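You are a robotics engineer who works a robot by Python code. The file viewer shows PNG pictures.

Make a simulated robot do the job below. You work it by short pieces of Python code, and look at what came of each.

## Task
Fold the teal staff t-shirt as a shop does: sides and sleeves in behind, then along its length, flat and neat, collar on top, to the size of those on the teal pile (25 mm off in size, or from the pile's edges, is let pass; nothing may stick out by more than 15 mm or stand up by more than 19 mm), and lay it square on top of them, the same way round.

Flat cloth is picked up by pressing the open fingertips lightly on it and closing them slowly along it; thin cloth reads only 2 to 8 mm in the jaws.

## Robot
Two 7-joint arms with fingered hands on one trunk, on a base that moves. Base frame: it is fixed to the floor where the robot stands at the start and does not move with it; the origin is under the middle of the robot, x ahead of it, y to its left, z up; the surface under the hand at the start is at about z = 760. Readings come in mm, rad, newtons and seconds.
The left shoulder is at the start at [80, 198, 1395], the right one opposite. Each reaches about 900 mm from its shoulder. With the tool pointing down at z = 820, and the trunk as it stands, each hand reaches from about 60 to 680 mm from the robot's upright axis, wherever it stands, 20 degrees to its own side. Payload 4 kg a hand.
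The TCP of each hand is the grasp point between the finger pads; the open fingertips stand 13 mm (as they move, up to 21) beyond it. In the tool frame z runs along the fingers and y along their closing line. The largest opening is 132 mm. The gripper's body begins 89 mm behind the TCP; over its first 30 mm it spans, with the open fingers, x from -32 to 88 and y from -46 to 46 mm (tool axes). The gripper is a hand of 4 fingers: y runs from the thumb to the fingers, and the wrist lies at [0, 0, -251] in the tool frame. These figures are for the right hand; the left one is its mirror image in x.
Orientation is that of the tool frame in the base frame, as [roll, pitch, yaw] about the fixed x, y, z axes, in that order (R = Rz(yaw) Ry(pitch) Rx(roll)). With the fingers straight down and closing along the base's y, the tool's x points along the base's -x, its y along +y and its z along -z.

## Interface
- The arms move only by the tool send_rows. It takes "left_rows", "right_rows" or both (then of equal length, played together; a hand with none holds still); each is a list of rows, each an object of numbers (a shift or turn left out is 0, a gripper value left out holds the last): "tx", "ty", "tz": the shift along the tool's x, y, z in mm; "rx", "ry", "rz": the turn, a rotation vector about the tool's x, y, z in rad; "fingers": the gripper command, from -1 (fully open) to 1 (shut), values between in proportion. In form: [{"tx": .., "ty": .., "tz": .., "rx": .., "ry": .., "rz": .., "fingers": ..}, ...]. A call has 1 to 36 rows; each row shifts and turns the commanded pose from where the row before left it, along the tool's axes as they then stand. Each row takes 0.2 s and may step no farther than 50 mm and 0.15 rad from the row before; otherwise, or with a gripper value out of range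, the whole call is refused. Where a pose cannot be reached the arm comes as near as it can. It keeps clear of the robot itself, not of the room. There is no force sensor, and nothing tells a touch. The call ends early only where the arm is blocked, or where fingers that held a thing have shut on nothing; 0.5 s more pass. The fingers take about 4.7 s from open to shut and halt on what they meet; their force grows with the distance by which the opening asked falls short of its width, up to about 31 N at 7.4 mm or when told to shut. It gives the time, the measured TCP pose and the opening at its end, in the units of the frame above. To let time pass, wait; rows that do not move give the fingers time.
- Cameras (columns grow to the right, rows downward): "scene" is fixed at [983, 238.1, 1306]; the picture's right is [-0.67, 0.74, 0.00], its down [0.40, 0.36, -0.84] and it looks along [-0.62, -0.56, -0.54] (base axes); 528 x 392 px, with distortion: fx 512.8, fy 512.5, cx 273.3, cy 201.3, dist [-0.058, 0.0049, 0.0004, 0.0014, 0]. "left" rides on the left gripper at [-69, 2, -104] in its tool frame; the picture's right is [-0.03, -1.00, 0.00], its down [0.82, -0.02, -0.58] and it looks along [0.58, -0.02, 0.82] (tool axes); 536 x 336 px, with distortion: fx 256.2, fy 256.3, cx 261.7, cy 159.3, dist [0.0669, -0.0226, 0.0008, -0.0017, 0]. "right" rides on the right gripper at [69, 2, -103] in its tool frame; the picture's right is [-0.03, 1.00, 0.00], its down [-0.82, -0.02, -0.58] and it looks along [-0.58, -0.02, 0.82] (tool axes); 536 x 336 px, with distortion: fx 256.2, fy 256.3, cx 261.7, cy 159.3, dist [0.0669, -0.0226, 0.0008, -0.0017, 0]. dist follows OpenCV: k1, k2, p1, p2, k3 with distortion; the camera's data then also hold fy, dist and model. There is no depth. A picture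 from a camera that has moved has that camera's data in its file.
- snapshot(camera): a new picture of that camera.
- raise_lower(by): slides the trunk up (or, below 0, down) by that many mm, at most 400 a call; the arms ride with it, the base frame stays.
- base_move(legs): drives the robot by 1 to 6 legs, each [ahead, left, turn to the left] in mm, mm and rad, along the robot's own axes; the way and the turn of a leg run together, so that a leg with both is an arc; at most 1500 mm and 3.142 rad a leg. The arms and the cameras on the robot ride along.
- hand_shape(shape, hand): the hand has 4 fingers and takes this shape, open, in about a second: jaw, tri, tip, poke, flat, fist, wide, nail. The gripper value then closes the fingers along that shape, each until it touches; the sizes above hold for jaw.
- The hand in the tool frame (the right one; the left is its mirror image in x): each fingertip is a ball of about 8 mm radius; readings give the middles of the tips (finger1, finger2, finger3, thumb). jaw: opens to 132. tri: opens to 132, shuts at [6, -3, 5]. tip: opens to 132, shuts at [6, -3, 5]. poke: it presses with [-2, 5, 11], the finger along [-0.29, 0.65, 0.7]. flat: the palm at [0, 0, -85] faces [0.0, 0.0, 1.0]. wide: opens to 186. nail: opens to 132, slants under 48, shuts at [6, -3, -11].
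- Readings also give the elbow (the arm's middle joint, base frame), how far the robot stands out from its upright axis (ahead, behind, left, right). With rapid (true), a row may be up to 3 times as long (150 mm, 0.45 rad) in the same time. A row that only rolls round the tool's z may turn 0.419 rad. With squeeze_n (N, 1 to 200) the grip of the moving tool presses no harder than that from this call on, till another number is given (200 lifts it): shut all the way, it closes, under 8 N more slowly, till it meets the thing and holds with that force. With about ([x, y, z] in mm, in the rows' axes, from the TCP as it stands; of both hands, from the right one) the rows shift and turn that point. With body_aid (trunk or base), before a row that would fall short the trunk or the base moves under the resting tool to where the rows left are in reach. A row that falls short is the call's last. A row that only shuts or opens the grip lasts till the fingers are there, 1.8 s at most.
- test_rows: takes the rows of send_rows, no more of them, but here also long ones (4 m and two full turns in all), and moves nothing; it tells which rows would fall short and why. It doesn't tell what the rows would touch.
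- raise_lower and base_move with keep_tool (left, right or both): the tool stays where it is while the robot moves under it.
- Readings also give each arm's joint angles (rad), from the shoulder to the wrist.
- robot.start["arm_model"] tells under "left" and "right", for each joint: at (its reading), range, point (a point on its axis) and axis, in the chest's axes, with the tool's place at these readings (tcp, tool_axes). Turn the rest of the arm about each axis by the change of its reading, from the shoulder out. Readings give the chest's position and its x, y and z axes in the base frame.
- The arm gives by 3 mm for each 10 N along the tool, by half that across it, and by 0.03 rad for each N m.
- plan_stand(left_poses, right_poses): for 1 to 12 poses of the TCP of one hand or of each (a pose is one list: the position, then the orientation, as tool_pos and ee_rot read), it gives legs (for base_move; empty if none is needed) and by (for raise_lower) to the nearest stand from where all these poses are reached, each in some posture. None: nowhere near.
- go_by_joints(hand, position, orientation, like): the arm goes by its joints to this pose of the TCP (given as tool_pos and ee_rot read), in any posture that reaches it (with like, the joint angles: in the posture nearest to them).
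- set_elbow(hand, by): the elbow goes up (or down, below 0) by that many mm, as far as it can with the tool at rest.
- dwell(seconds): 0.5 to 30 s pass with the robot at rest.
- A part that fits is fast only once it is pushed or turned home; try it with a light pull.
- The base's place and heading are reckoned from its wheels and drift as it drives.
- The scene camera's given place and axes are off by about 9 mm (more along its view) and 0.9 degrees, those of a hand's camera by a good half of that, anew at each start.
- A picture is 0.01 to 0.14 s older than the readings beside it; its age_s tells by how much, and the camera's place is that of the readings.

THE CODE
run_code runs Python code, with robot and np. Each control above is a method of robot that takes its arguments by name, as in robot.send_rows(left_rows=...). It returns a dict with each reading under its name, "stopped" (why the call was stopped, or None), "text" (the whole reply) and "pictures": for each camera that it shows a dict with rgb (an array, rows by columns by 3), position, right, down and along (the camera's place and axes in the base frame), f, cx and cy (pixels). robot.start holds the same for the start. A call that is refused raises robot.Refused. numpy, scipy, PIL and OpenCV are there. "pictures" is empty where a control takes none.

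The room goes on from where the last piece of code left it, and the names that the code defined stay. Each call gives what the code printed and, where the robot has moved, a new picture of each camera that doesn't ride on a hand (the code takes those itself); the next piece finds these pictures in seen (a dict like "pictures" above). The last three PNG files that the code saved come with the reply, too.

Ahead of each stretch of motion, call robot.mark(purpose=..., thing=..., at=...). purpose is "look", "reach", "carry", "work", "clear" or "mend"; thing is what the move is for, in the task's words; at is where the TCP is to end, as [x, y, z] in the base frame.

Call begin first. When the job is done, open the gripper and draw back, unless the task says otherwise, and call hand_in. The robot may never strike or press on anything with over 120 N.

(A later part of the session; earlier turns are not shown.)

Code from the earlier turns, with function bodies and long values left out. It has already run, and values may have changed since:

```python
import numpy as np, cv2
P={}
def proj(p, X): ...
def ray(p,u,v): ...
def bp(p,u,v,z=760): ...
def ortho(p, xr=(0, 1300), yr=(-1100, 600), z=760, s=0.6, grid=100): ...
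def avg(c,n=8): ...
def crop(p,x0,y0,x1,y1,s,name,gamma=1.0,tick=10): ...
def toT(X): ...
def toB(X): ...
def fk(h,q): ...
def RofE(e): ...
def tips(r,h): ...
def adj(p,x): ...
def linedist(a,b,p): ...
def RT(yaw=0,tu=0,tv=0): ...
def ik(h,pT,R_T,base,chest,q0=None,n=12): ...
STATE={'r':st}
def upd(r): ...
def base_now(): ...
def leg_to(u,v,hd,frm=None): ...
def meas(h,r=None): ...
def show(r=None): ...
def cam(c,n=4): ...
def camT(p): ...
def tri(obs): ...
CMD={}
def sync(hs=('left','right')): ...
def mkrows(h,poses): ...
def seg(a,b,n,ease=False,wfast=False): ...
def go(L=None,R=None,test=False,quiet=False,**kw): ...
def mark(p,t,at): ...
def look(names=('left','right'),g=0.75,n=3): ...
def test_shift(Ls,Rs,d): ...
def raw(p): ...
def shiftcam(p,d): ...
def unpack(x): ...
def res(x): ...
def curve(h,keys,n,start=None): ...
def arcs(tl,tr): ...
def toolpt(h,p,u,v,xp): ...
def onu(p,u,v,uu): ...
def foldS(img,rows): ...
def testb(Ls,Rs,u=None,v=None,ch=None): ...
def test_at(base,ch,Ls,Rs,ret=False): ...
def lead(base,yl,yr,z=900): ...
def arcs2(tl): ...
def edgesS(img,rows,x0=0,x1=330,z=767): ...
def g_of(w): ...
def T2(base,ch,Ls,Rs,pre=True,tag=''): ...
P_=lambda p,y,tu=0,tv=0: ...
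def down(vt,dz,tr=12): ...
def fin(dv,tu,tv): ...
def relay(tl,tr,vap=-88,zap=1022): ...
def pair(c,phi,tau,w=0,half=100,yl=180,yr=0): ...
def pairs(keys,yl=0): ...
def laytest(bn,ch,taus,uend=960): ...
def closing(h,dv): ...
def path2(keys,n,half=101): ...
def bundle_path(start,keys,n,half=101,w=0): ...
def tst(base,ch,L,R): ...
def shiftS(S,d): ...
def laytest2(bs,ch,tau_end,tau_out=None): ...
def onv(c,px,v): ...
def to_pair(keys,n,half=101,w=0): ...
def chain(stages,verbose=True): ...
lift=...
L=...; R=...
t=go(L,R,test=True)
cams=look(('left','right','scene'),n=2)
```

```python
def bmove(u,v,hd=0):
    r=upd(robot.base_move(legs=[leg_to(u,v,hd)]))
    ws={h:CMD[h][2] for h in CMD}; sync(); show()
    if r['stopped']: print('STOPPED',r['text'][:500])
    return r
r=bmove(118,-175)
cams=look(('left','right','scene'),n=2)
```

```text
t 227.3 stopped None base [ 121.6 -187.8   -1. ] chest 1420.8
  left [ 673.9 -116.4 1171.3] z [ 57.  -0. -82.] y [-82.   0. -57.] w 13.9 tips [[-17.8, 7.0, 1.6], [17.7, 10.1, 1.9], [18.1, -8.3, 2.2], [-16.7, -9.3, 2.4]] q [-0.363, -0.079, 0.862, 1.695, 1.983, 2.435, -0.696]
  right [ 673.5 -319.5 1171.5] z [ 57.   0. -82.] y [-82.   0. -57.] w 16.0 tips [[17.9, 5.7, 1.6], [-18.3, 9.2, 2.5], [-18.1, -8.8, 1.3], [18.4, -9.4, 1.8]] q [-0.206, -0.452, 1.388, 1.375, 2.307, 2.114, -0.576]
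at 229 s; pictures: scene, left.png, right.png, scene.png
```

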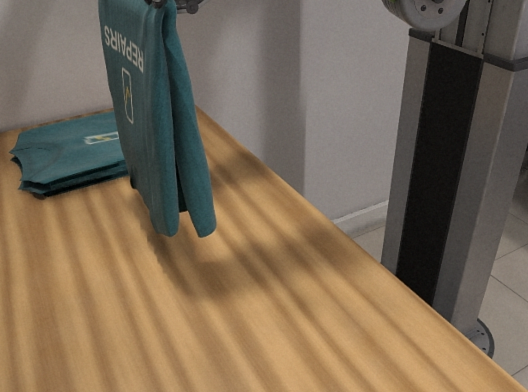

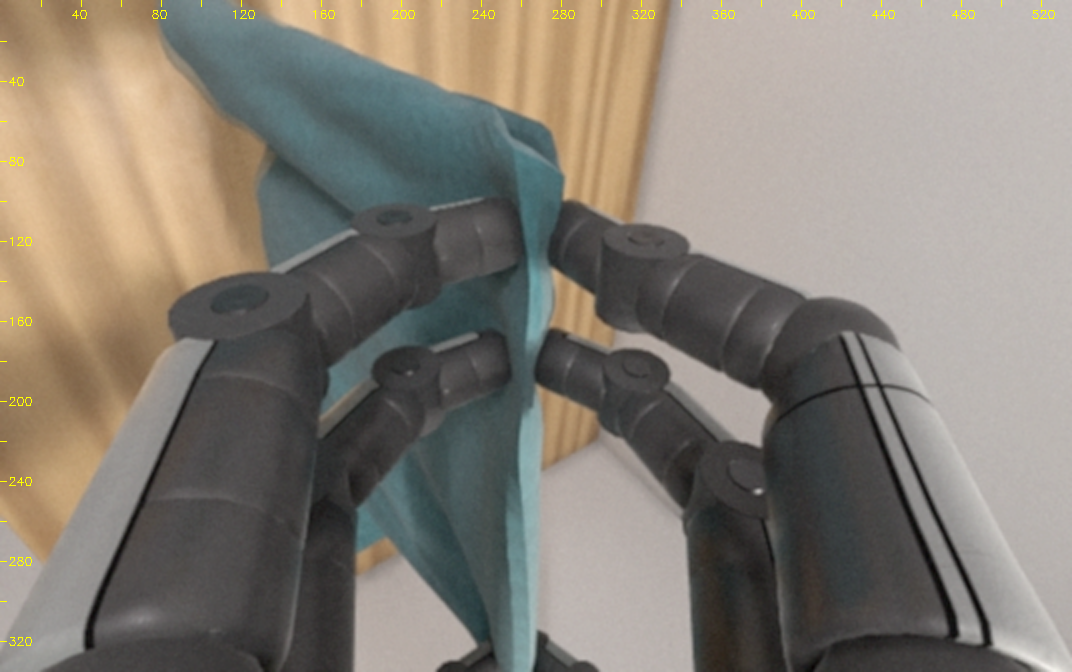

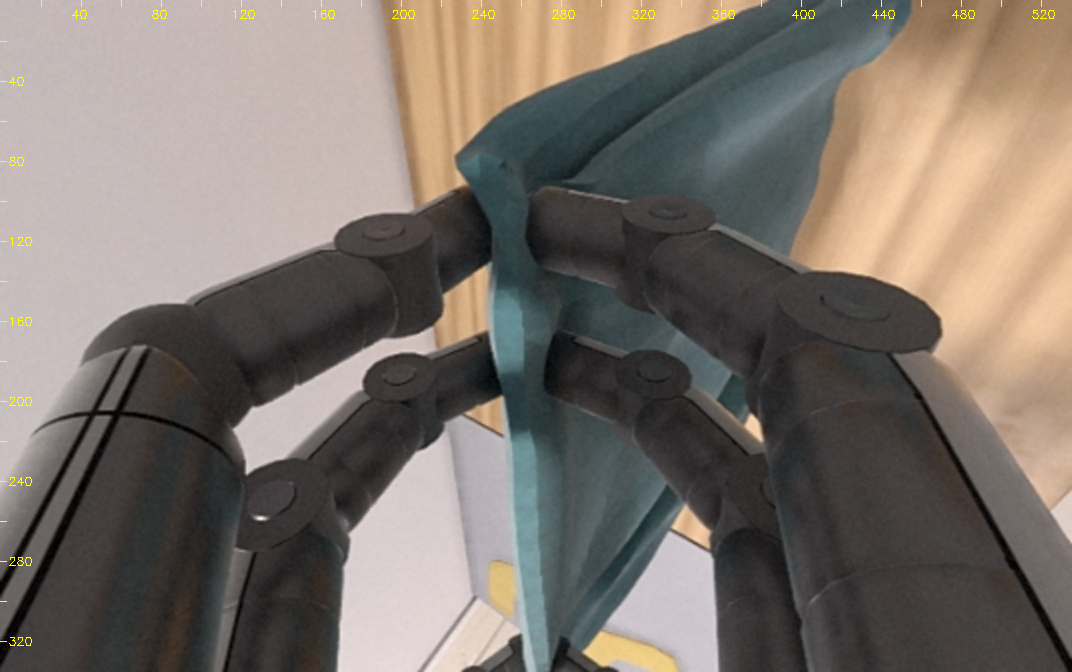

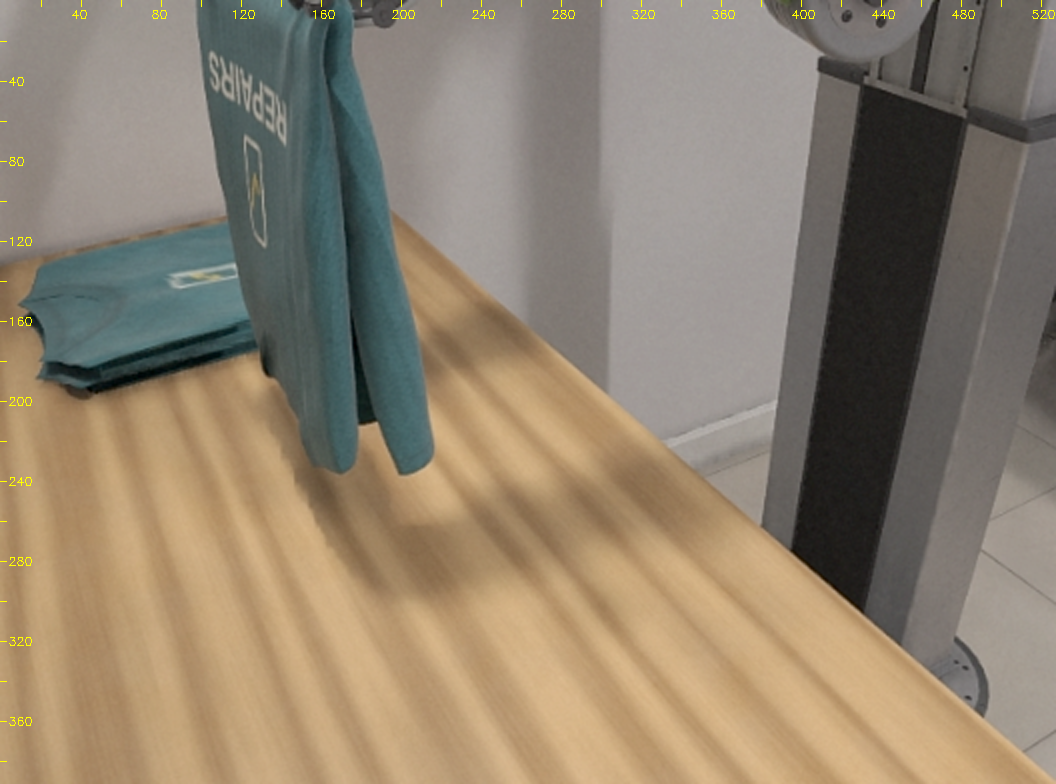

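```python
VC=-185
for h in CMD: CMD[h]=(CMD[h][0],CMD[h][1],0)
for zz,tt,uu in ((1115,-35,352),(1110,-40,350),(1105,-45,350)):
    L,R=to_pair([(0.35,(520,VC-12,1150),90,-35),(0.65,(uu+8,VC,zz+3),90,tt),(0.8,(uu-2,VC,1060),90,tt),(1,(uu,VC,975),90,-22)],28,101.5)
    t=robot.test_rows(left_rows=mkrows('left',L),right_rows=mkrows('right',R))['text']; print([l[:150] for l in t.split('\n') if 'fingertips' not in l])
    if 'every row' in t: break
print(onv(cams['scene'],(413,170),-188),onv(cams['scene'],(440,180),-130),onv(cams['scene'],(460,180),-130))
```

```text
['every row is in reach']
[ 131.2 -188.   745. ] [ 108.1 -130.   742.6] [  43.1 -130.   723.1]
at 229 s; pictures: scene
```

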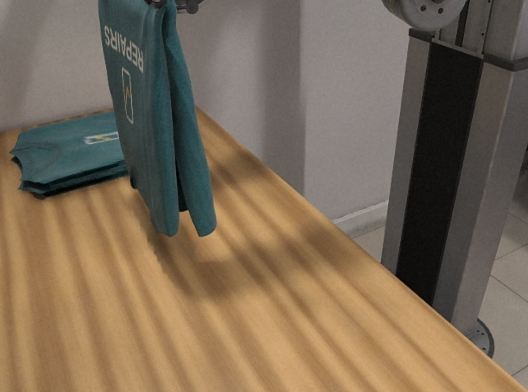

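```python
b=base_now(); ch=STATE['r']['chest position'][2]
for h,P_ in (('left',L),('right',R)):
    q=np.array(STATE['r'][h+'_joint angles'])
    for i in (5,10,14,17,20,23,27):
        e,q=ik(h,P_[i][0],P_[i][1],b,ch,q,1); a,_,pts=fk(h,q)
        print(h,i,P_[i][0].round(),round(e,1),q.round(2),[tuple(int(x) for x in p) for p in (pts[0],pts[1],pts[3],pts[4],pts[5],pts[6])])
```

```text
left 5 [ 584. -103. 1160.] 0.6 [-0.4 -0.4  0.9  2.   1.9  2.5 -0.7] [(78, 198, 100), (78, 198, 0), (125, 176, -278), (204, 140, -221), (316, 90, -54), (356, 91, -111)]
left 10 [ 496.  -93. 1147.] 3.9 [-0.6 -0.5  0.7  2.4  1.5  2.8 -0.9] [(78, 198, 100), (78, 198, 0), (73, 201, -305), (141, 155, -241), (232, 95, -64), (271, 96, -122)]
left 14 [ 404.  -86. 1134.] 0.0 [-1.  -0.9  0.8  2.5  1.6  2.5 -0.3] [(78, 198, 100), (78, 198, 0), (10, 310, -270), (59, 229, -226), (136, 104, -80), (176, 104, -138)]
left 17 [ 361.  -84. 1119.] 0.0 [-1.4 -1.1  0.8  2.5  1.4  2.6 -0. ] [(78, 198, 100), (78, 198, 0), (51, 372, -242), (66, 273, -215), (93, 106, -95), (133, 106, -152)]
left 20 [ 351.  -84. 1082.] 2.8 [-1.5 -1.1  0.7  2.5  1.5  2.5  0.3] [(78, 198, 100), (78, 198, 0), (69, 389, -238), (74, 286, -226), (83, 101, -133), (123, 103, -190)]
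left 23 [ 350.  -84. 1037.] 1.9 [-1.4 -1.   0.4  2.5  1.8  2.2  0.4] [(78, 198, 100), (78, 198, 0), (35, 397, -249), (57, 295, -246), (98, 107, -169), (134, 107, -229)]
left 27 [352. -84. 975.] 2.6 [-1.  -0.8  0.1  2.5  2.1  2.   0.3] [(78, 198, 100), (78, 198, 0), (-23, 368, -269), (30, 279, -275), (131, 109, -214), (158, 109, -278)]
right 5 [ 583. -306. 1160.] 5.2 [-0.3 -0.7  1.3  1.7  2.1  2.2 -0.6] [(78, -196, 100), (78, -196, 0), (99, -189, -241), (187, -157, -197), (324, -107, -50), (364, -107, -108)]
right 10 [ 497. -296. 1147.] 7.9 [-0.6 -0.9  1.2  2.1  2.   2.3 -0.5] [(78, -196, 100), (78, -196, 0), (36, -222, -254), (117, -173, -210), (241, -96, -62), (279, -97, -121)]
right 14 [ 404. -289. 1134.] 3.8 [-1.  -1.1  1.   2.4  1.7  2.4 -0.1] [(78, -196, 100), (78, -196, 0), (5, -315, -242), (57, -231, -209), (142, -93, -79), (182, -93, -137)]
right 17 [ 361. -287. 1119.] 0.6 [-1.4 -1.1  0.8  2.5  1.4  2.6  0. ] [(78, -196, 100), (78, -196, 0), (49, -362, -242), (66, -263, -215), (96, -96, -95), (136, -95, -153)]
right 20 [ 351. -286. 1082.] 4.2 [-1.4 -1.1  0.7  2.5  1.6  2.4  0.3] [(78, -196, 100), (78, -196, 0), (53, -379, -240), (67, -277, -227), (92, -94, -131), (132, -94, -189)]
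right 23 [ 350. -286. 1037.] 3.7 [-1.3 -1.1  0.7  2.4  1.9  2.1  0.4] [(78, -196, 100), (78, -196, 0), (28, -387, -237), (55, -286, -238), (104, -97, -168), (140, -96, -228)]
right 27 [ 352. -286.  975.] 1.9 [-1.1 -1.1  0.6  2.2  2.2  1.9  0.4] [(78, -196, 100), (78, -196, 0), (-16, -362, -244), (34, -273, -258), (136, -97, -214), (162, -96, -278)]
at 229 s; pictures: none, as the robot has not moved
```

```python
S=cams['scene']
print('blue table leg',bp(S,467,195,0).round(),'skirting',bp(S,340,230,0).round(),bp(S,528,170,0).round(), 'floor right edge of view',bp(S,528,300,0).round(),bp(S,528,390,0).round())
for k in ('L0','Rc0','V2'):
    v=globals()[k]
x=P['left']; crop(x,0,0,536,336,2,'a.png',0.7,20)
print({k:np.round(v,2) for k,v in x.items() if k in('position','along')})
for px in ((0,0),(535,0),(0,335),(535,335),(268,335),(268,0)): print(px,toT(bp(x,*px,0)).round())
```

```text
blue table leg [-923. -811.    0.] skirting [-241. -889.    0.] [-1382.  -820.     0.] floor right edge of view [-574. -200.    0.] [-251.   52.    0.]
{'position': array([ 455.4,   47.6, 1062.8]), 'along': array([-0.6, -0. , -0.8])}
(0, 0) [ 54. 995.   0.]
(535, 0) [ 645. -733.    0.]
(0, 335) [-2839.  1521.     0.]
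(535, 335) [-1321. -3014.     0.]
(268, 335) [-2168.  -764.     0.]
(268, 0) [361. 136.   0.]
at 229 s; pictures: a.png
```

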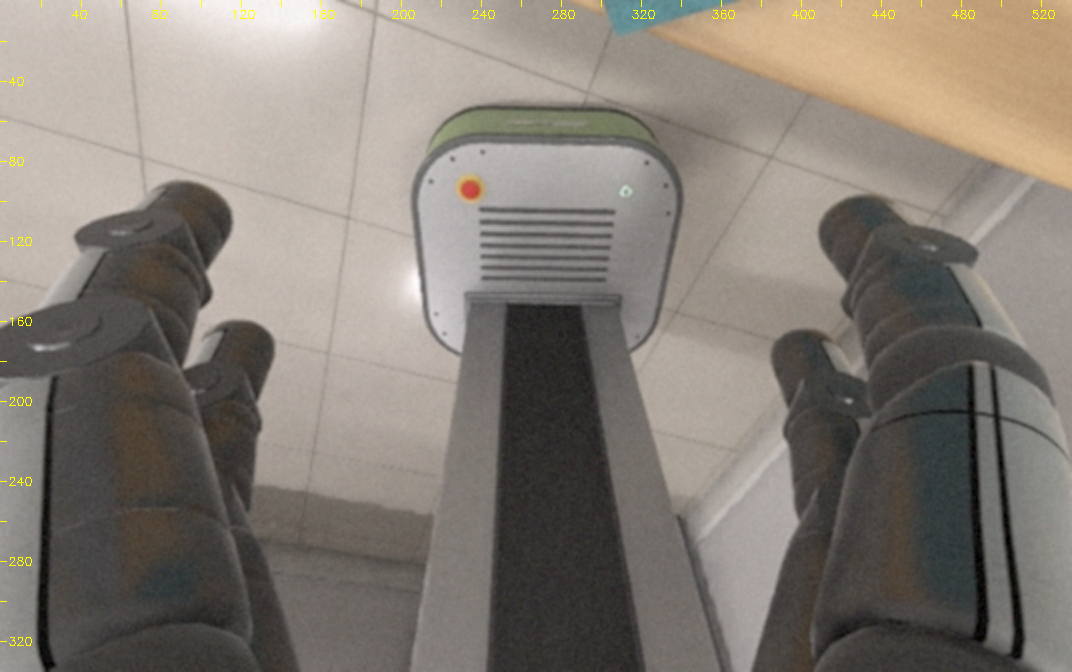

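```python
r=bmove(-140,-185)
for h in CMD: CMD[h]=(CMD[h][0],CMD[h][1],0)
L,R=to_pair([(0.3,(352,VC,1140),90,-30),(0.65,(350,VC,1040),90,-18),(1,(352,VC,945),90,-8)],18,101.5)
t=go(L,R,test=True)
if 'every row' in t['text']:
    r=go(L,R)
    cams=look(('left','right','scene'),n=1)
```

```text
t 231.6 stopped None base [-139.7 -184.3    0.3] chest 1420.8
  left [ 408.1 -109.8 1172.1] z [ 57.   1. -82.] y [-82.  -1. -57.] w 13.9 tips [[-17.8, 7.0, 1.6], [17.7, 10.1, 1.9], [18.1, -8.3, 2.2], [-16.7, -9.3, 2.4]] q [-0.363, -0.077, 0.862, 1.695, 1.984, 2.435, -0.696]
  right [ 411.3 -312.7 1172.1] z [ 57.   1. -82.] y [-82.  -1. -57.] w 16.0 tips [[17.9, 5.7, 1.6], [-18.3, 9.2, 2.5], [-18.1, -8.8, 1.3], [18.4, -9.4, 1.8]] q [-0.206, -0.45, 1.388, 1.374, 2.309, 2.112, -0.576]
every row is in reach
left fingertips at the last pose, as now bent (base frame): [[311.0, -166.0, 943.0], [298.0, -199.0, 941.0], [315.0, -205.0, 944.0], [326.0, -171.0, 944.0]]
right fingertips at the last pose, as now bent (base frame): [[241.0, -394.0, 942.0], [249.0, -359.0, 941.0], [266.0, -364.0, 944.0], [256.0, -400.0, 944.0]]
t 236.1 stopped None base [-139.5 -184.3    0.3] chest 1420.8
  left [353.4 -83.6 944.5] z [ 14.  -0. -99.] y [-99.   0. -14.] w 13.6 tips [[-17.6, 8.1, 1.1], [17.7, 10.1, 1.9], [17.9, -7.2, 1.1], [-16.7, -9.3, 2.4]] q [-0.246, -0.079, 0.518, 1.503, 2.286, 2.272, -0.593]
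  right [ 353.9 -286.   944.3] z [ 14.  -0. -99.] y [-99.  -0. -14.] w 15.6 tips [[17.3, 6.5, 1.2], [-18.3, 9.2, 2.5], [-17.9, -8.5, 2.2], [18.4, -9.4, 1.8]] q [-0.257, -0.326, 1.03, 1.105, 2.41, 2.056, -0.438]
   err left [ 1.4 -0.1 -0.5] [-0.1  0.1 -0.1]
   err right [ 1.9  0.5 -0.7] [-0.2 -0.2  0.1]
at 237 s; pictures: scene, left.png, right.png, scene.png
```

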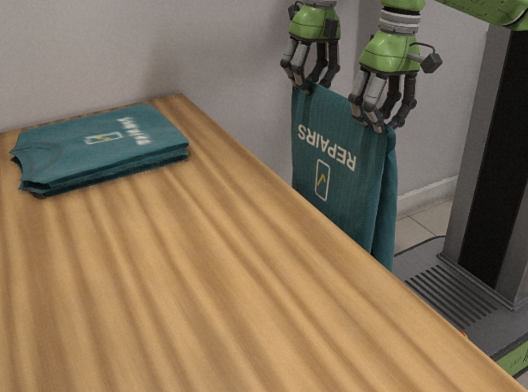

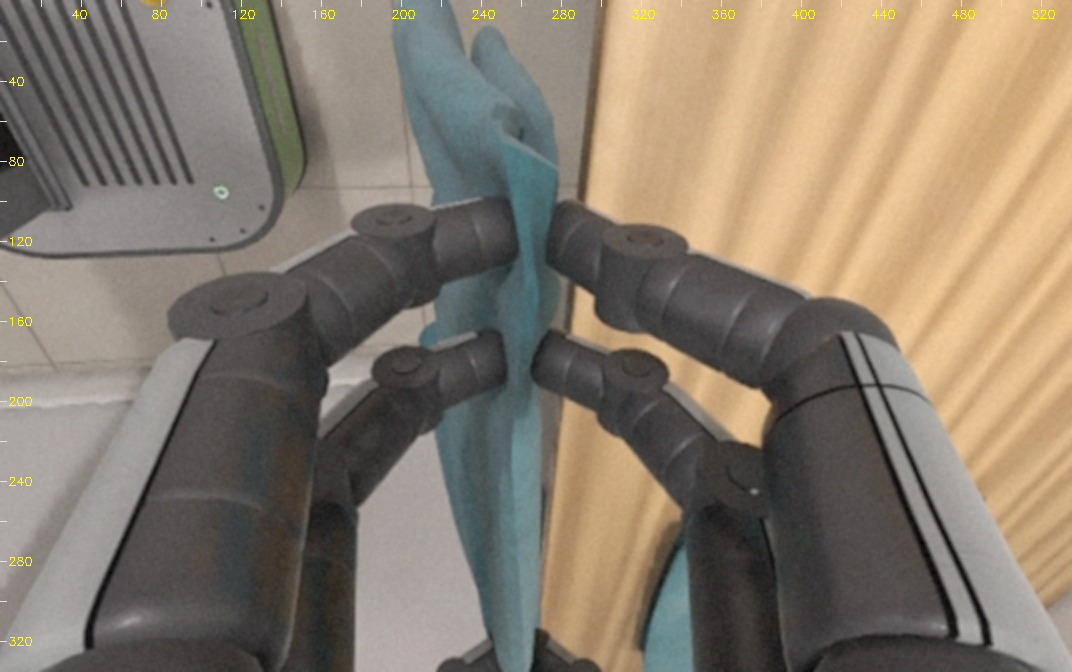

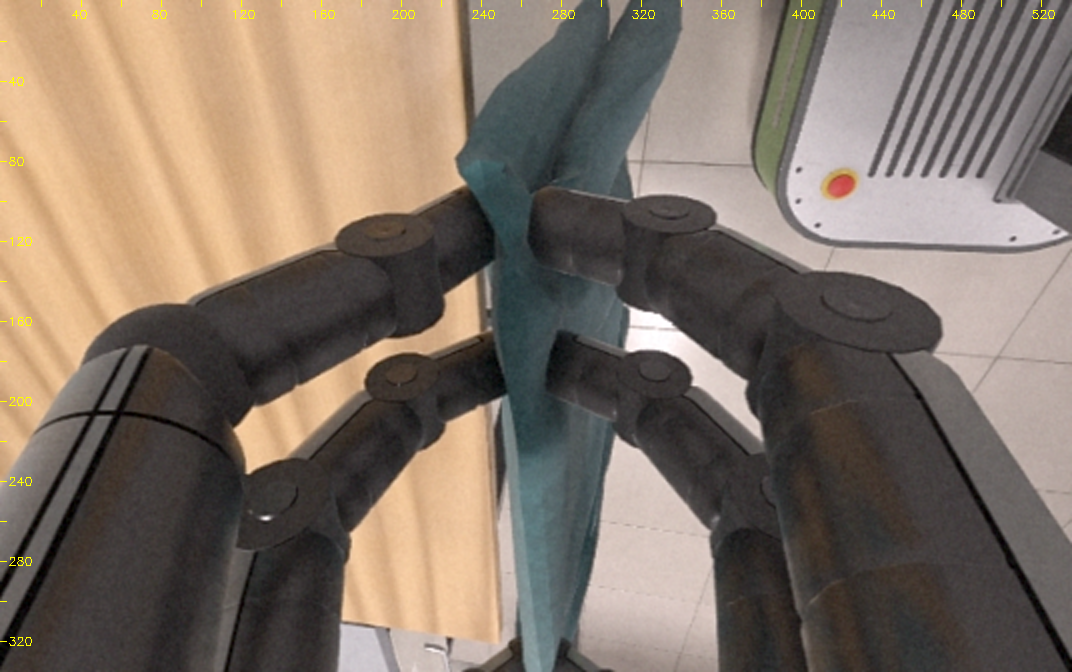

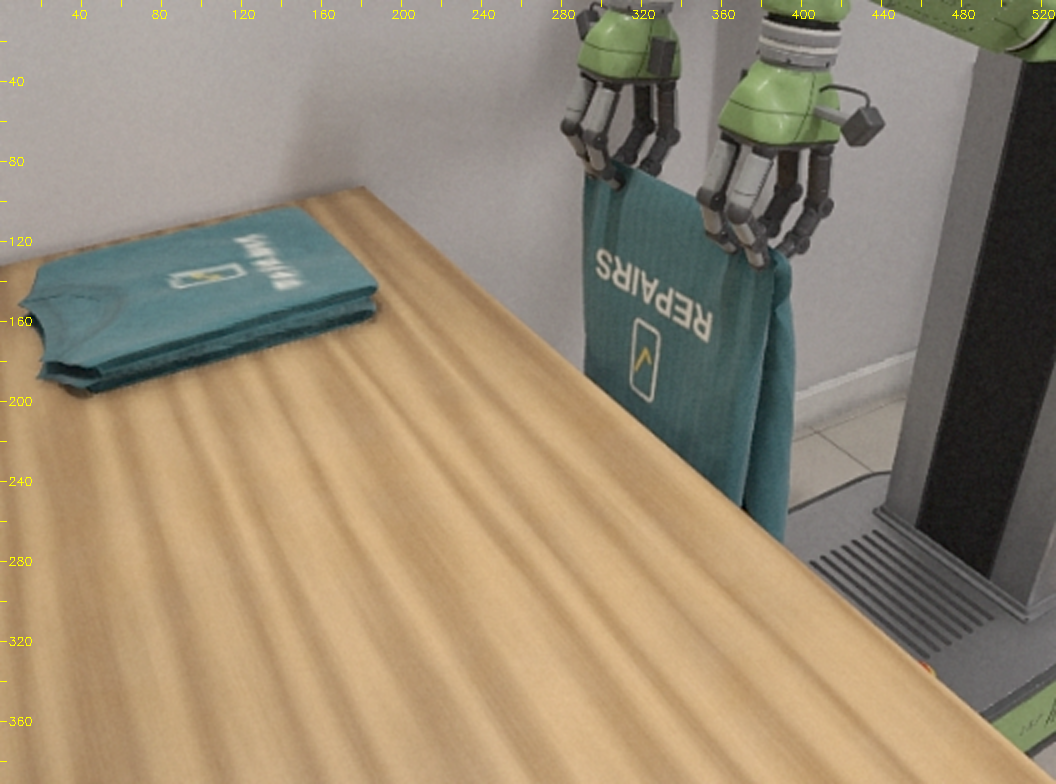

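```python
for c,pxs in (('left',((297,0),(289,100),(273,310))),('right',((229,0),(233,80),(248,319)))):
    print(c,[tuple(bp(cams[c],*p,761).round()[:2]) for p in pxs])
def trunk(by):
    r=upd(robot.raise_lower(by=by))
    for h in CMD:
        CMD[h]=(CMD[h][0]+np.array([0,0,by]),CMD[h][1],CMD[h][2]); print(h,meas(h)[0]-CMD[h][0])
    if r['stopped']: print('STOPPED',r['text'][:500])
    return r
trunk(-115)
L,R=to_pair([(1,(385,VC,802),90,20)],8,101.5)
t=go(L,R,test=True)
if 'every row' in t['text']:
    r=go(L,R,quiet=True)
    bmove(10,-185)
    cams=look(('left','right','scene'),n=2)
```

```text
left [(np.float64(410.0), np.float64(-36.0)), (np.float64(411.0), np.float64(-135.0)), (np.float64(415.0), np.float64(-651.0))]
right [(np.float64(412.0), np.float64(-330.0)), (np.float64(415.0), np.float64(-255.0)), (np.float64(427.0), np.float64(325.0))]
left [ 0.9 -0.3  0.2]
right [1.2 0.2 0.2]
every row is in reach
left fingertips at the last pose, as now bent (base frame): [[341.0, -175.0, 804.0], [329.0, -209.0, 803.0], [344.0, -214.0, 798.0], [356.0, -181.0, 797.0]]
right fingertips at the last pose, as now bent (base frame): [[272.0, -403.0, 803.0], [280.0, -368.0, 803.0], [296.0, -373.0, 797.0], [286.0, -409.0, 796.0]]
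t 243.5 stopped None base [   8.8 -190.4    0.1] chest 1306.0
  left [532.7 -86.  801.2] z [-34.   0. -94.] y [-94.   1.  34.] w 12.9 tips [[-17.7, 7.4, 1.6], [17.9, 9.8, 2.5], [17.9, -7.2, 1.1], [-17.0, -7.6, 1.7]] q [-0.18, 0.532, 0.288, 0.759, 2.234, 2.48, -0.785]
  right [ 532.2 -288.7  801.2] z [-34.  -0. -94.] y [-94.   0.  34.] w 15.0 tips [[17.3, 6.5, 1.2], [-18.1, 10.4, 2.0], [-17.9, -8.5, 2.2], [19.4, -8.7, 0.8]] q [-0.182, 0.45, 0.644, 0.365, 2.388, 2.262, -0.625]
at 245 s; pictures: scene, left.png, right.png, scene.png
```

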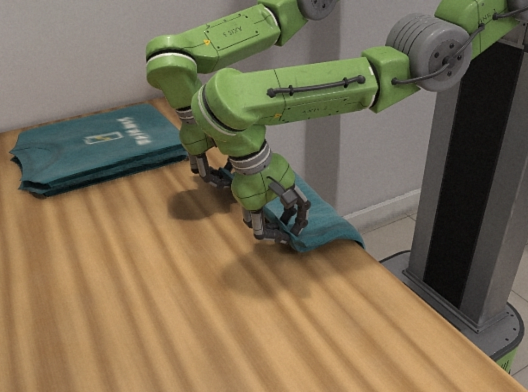

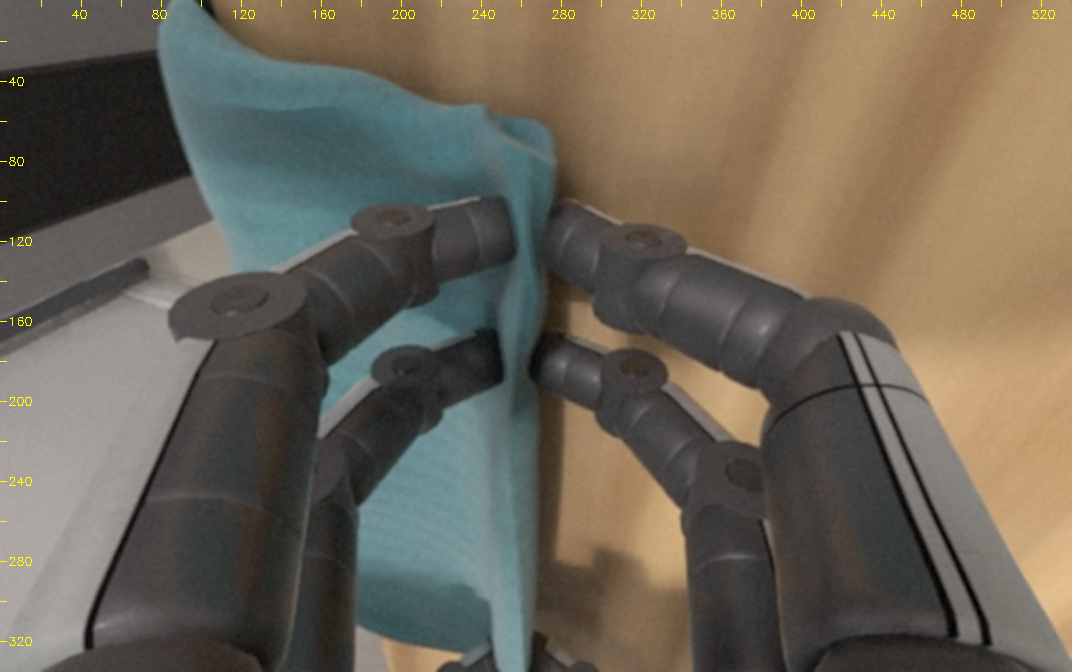

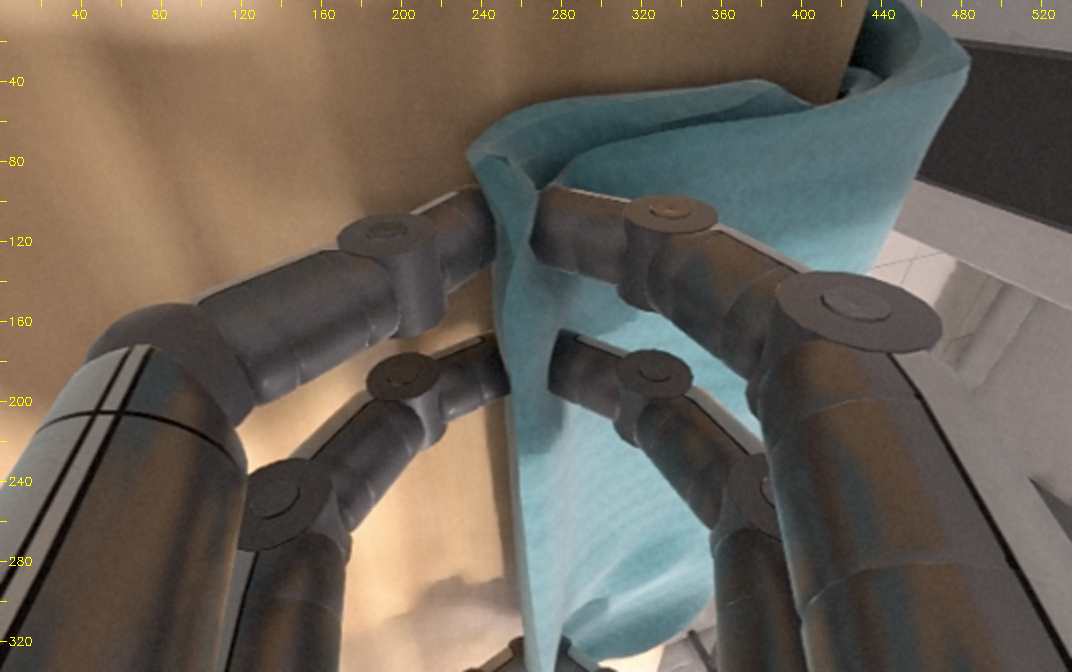

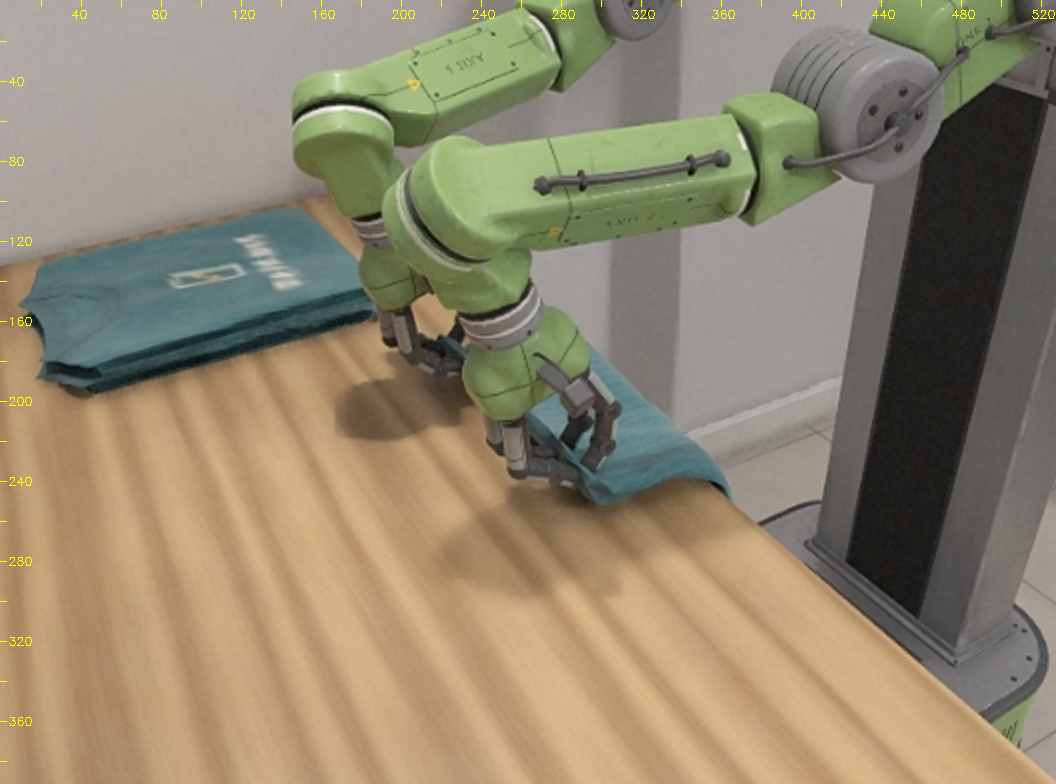

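```python
bmove(112,-188)
cams=look(('left','right','scene'),n=2)
```

```text
t 248.7 stopped None base [ 108.5 -186.    -0.2] chest 1306.0
  left [636.1 -87.1 801.2] z [-34.   0. -94.] y [-94.   1.  34.] w 12.9 tips [[-17.7, 7.4, 1.6], [17.9, 9.8, 2.5], [17.9, -7.2, 1.1], [-17.6, -8.1, 2.1]] q [-0.18, 0.531, 0.29, 0.759, 2.232, 2.48, -0.787]
  right [ 634.3 -289.8  801.4] z [-34.  -0. -94.] y [-94.   1.  34.] w 15.0 tips [[17.3, 6.5, 1.2], [-18.1, 10.4, 2.0], [-17.9, -8.5, 2.2], [19.4, -8.7, 0.8]] q [-0.182, 0.449, 0.646, 0.365, 2.388, 2.262, -0.627]
at 250 s; pictures: scene, left.png, right.png, scene.png
```

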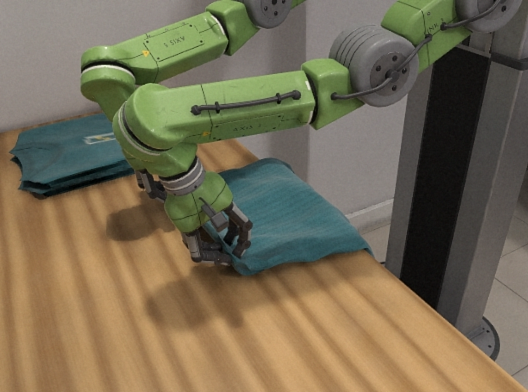

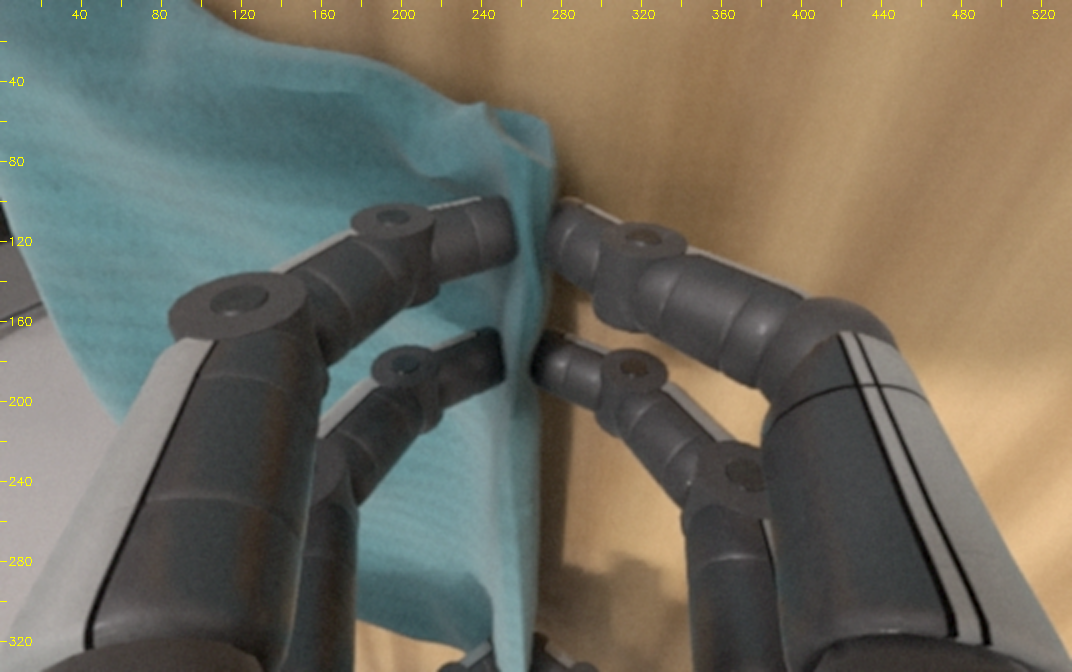

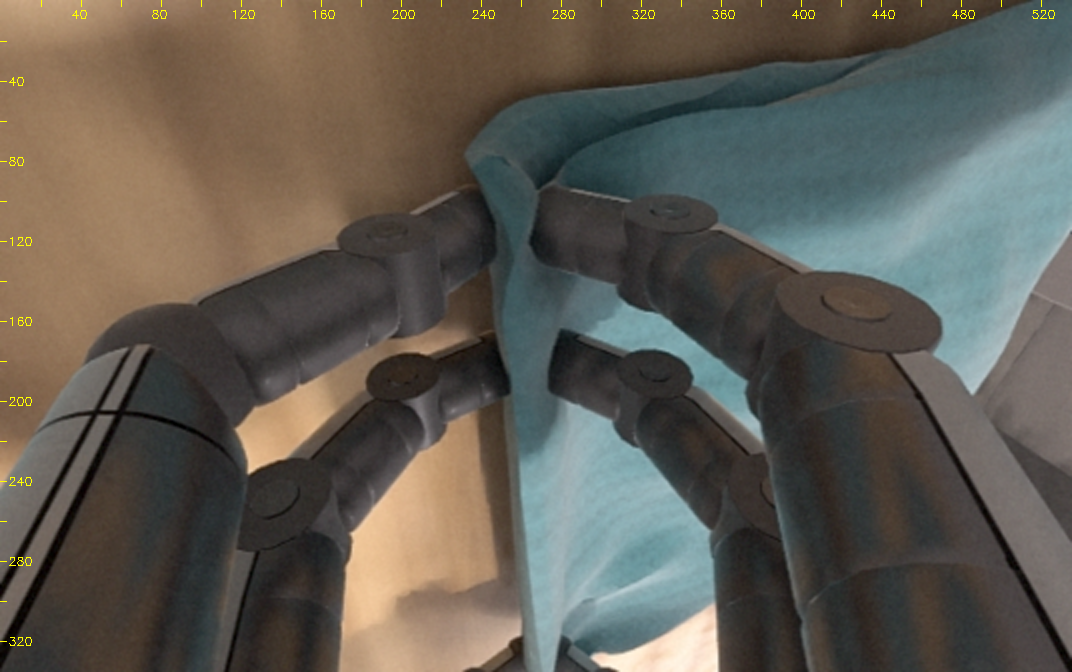

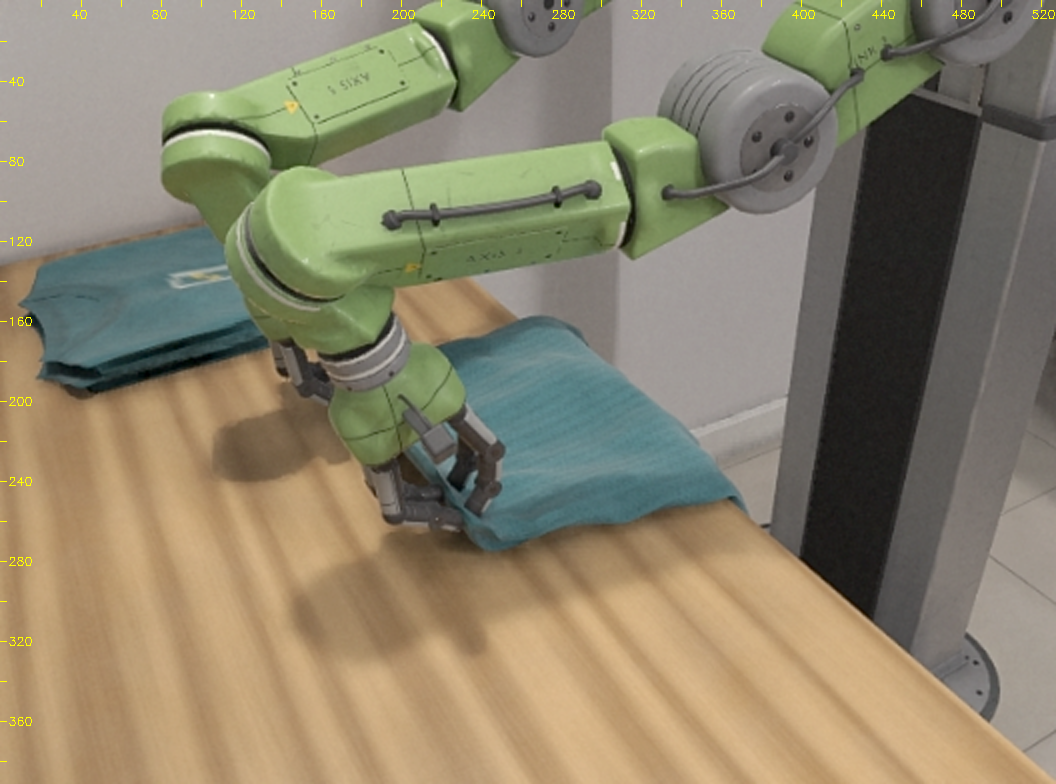

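```python
S=cams['scene']; print([tuple(bp(S,*p,768).round()[:2]) for p in ((365,249),(312,260),(250,274))], bp(S,275,158,790).round())
for h in CMD: CMD[h]=(CMD[h][0],CMD[h][1],0)
VC=-188
L,R=to_pair([(0.6,(664,VC,794),90,14),(1,(674,VC,786),90,12)],6,101.5)
def hold(P_,ws): return [(P_[0],P_[1],w) for w in ws]
L+=hold(L[-1],(20,30,38));R+=hold(R[-1],(20,30,38))
l,r_=pair((690,VC,850),90,2,50,101.5,0,0)
L+=seg(L[-1],l,5);R+=seg(R[-1],r_,5)
t=go(L,R,test=True)
if 'every row' in t['text']:
    r=go(L,R)
    cams=look(('left','right','scene'),n=2)
```

```text
[(np.float64(413.0), np.float64(-1.0)), (np.float64(504.0), np.float64(-22.0)), (np.float64(606.0), np.float64(-42.0))] [ 404. -315.  790.]
every row is in reach
left fingertips at the last pose, as now bent (base frame): [[630.0, -268.0, 849.0], [617.0, -302.0, 848.0], [634.0, -307.0, 849.0], [645.0, -273.0, 849.0]]
right fingertips at the last pose, as now bent (base frame): [[560.0, -497.0, 850.0], [568.0, -461.0, 849.0], [585.0, -467.0, 848.0], [575.0, -502.0, 848.0]]
t 254.0 stopped None base [ 108.3 -186.1   -0.2] chest 1306.0
  left [689.4 -86.2 850.8] z [  -3.    0. -100.] y [-100.   -0.    3.] w 49.0 tips [[-18.6, 32.9, 5.0], [18.4, 31.6, 6.3], [18.4, -33.4, 6.0], [-18.9, -32.9, 4.8]] q [-0.187, 0.405, 0.386, 1.044, 2.253, 2.372, -0.698]
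  right [ 689.4 -289.7  850.6] z [  -3.    0. -100.] y [-100.    0.    3.] w 48.3 tips [[18.0, 33.4, 4.6], [-18.0, 33.0, 5.5], [-18.1, -32.2, 5.4], [19.0, -32.7, 5.3]] q [-0.188, 0.267, 0.803, 0.649, 2.391, 2.169, -0.572]
   err left [-0.6  0.3  0.8] [ 0.2 -0.1  0.1]
   err right [-0.6 -0.2  0.6] [ 0.2 -0.2 -0.1]
at 254 s; pictures: scene, left.png, right.png, scene.png
```

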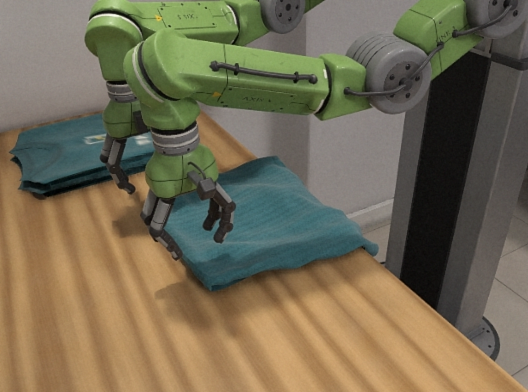

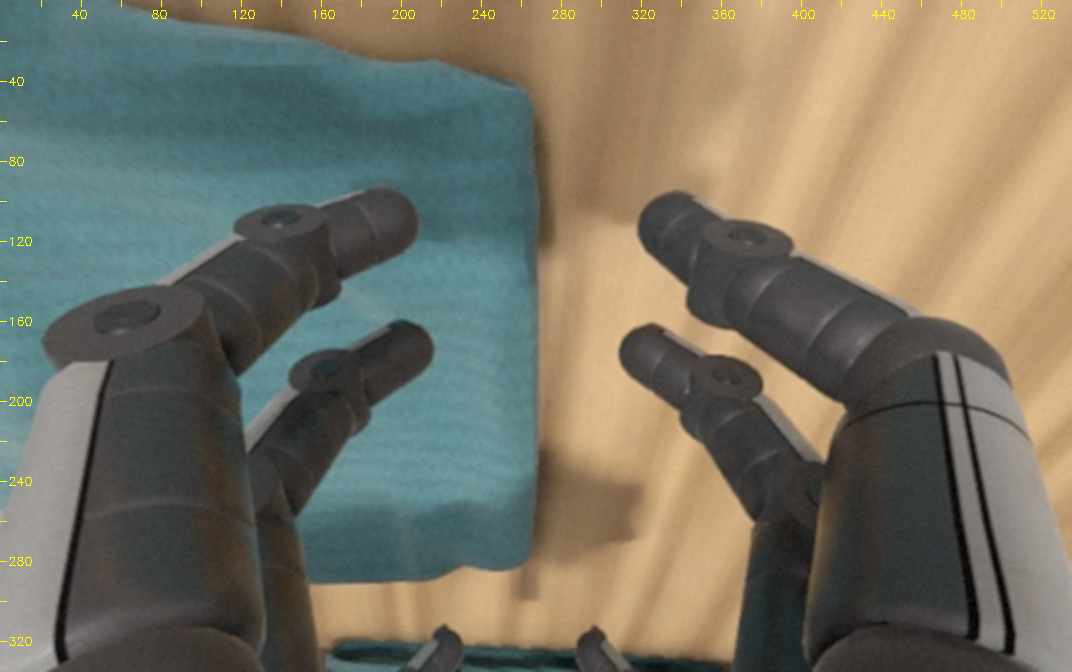

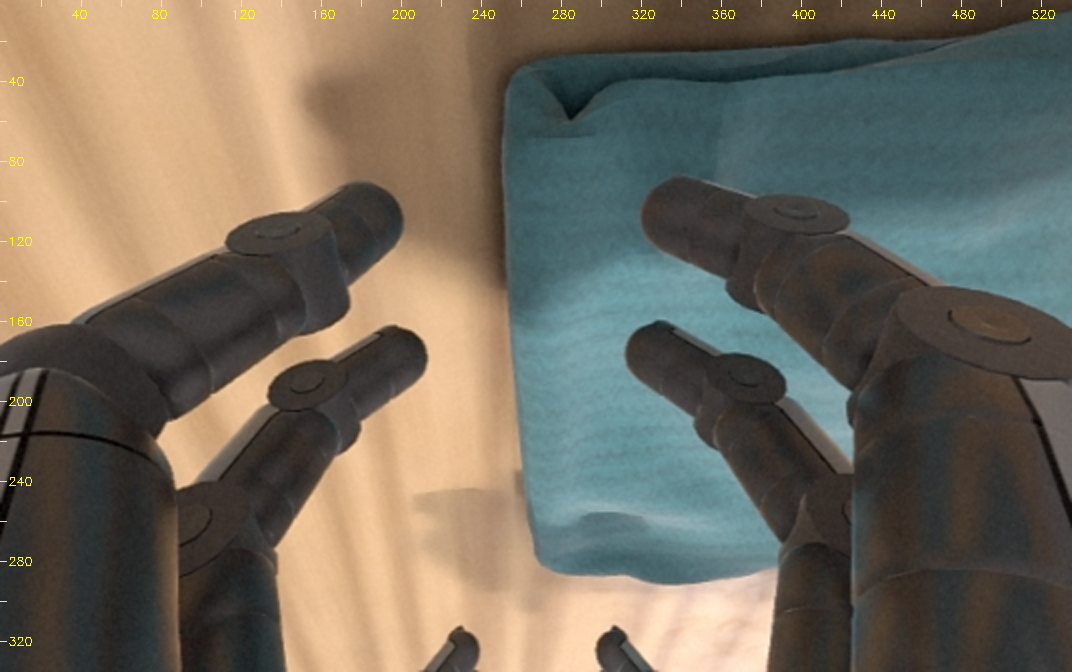

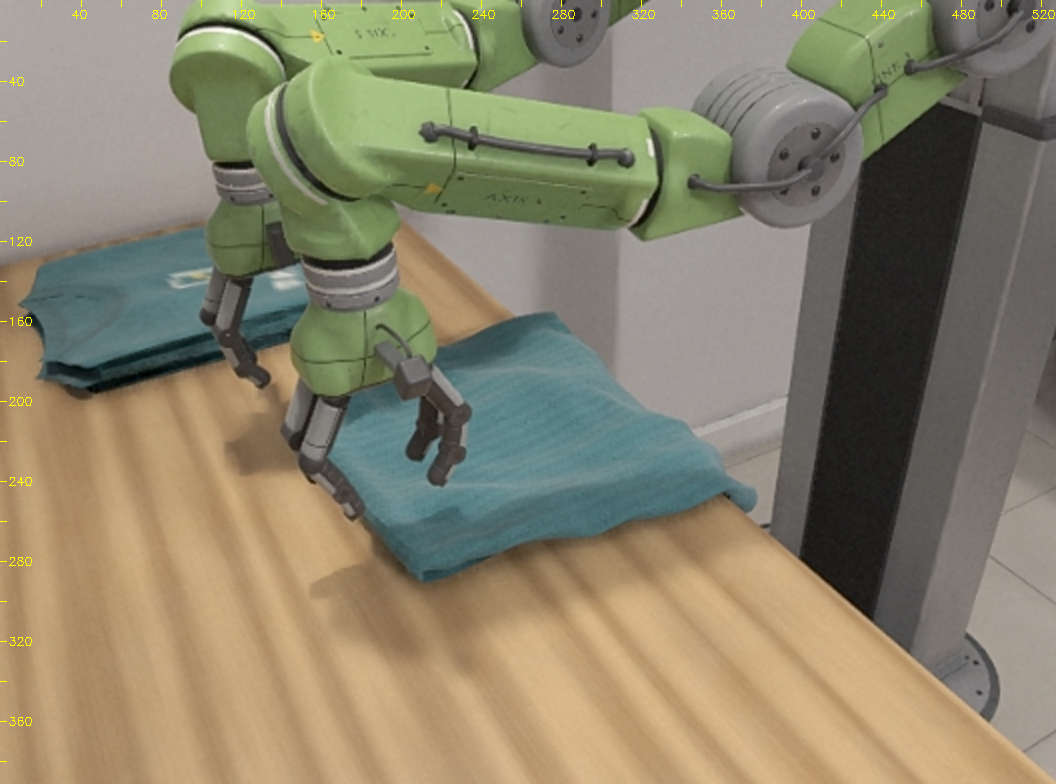

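```python
mark('mend','hem of the teal t-shirt: take its corners to open the fold',(395,-188,780))
bmove(-60,-188)
Lk,Rk=[],[]
for t_,c,tau,hf in ((0.5,(410,VC,868),-25,120),(1,(325,VC,840),-52,135)):
    l,r_=pair(c,90,tau,60,hf,0,0); Lk.append((t_,*l));Rk.append((t_,*r_))
L=curve('left',Lk,12);R=curve('right',Rk,12)
t=go(L,R,test=True)
if 'every row' in t['text']:
    r=go(L,R)
    cams=look(('left','right','scene'),n=4)
```

```text
t 256.1 stopped None base [ -58.4 -183.5   -0.2] chest 1306.0
  left [524.1 -87.4 850.7] z [  -3.    0. -100.] y [-100.    0.    3.] w 49.0 tips [[-18.6, 32.9, 5.0], [18.4, 31.6, 6.3], [18.4, -33.4, 6.0], [-18.9, -32.9, 4.8]] q [-0.187, 0.405, 0.384, 1.042, 2.255, 2.372, -0.696]
  right [ 523.8 -290.5  850.5] z [  -3.    0. -100.] y [-100.    0.    3.] w 48.6 tips [[18.0, 33.4, 4.6], [-18.0, 33.0, 5.5], [-17.9, -32.0, 4.6], [19.0, -32.7, 5.3]] q [-0.188, 0.267, 0.801, 0.648, 2.391, 2.169, -0.572]
every row is in reach
left fingertips at the last pose, as now bent (base frame): [[285.0, -125.0, 811.0], [275.0, -160.0, 811.0], [313.0, -172.0, 862.0], [324.0, -136.0, 863.0]]
right fingertips at the last pose, as now bent (base frame): [[194.0, -418.0, 810.0], [205.0, -383.0, 810.0], [243.0, -395.0, 862.0], [233.0, -431.0, 862.0]]
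t 259.6 stopped None base [ -58.2 -183.5   -0.2] chest 1306.0
  left [325.6 -52.8 840.2] z [ 79.  -0. -62.] y [-62.  -0. -79.] w 59.2 tips [[-18.8, 37.5, 5.2], [18.5, 36.9, 5.9], [18.1, -36.3, 6.2], [-19.9, -37.0, 4.5]] q [-0.536, -0.74, 0.096, 2.231, 2.309, 0.983, 0.499]
  right [ 325.4 -323.2  839.8] z [ 79.  -0. -62.] y [-62.  -0. -79.] w 59.2 tips [[17.1, 37.8, 5.6], [-17.1, 38.4, 5.1], [-17.8, -37.3, 4.4], [18.8, -38.4, 4.0]] q [-0.538, -0.977, 0.522, 1.977, 2.297, 0.915, 0.56]
   err left [0.6 0.2 0.2] [-0.2 -0.  -0.2]
   err right [ 0.4 -0.2 -0.2] [-0.1 -0.  -0.1]
at 260 s; pictures: scene, left.png, right.png, scene.png
```

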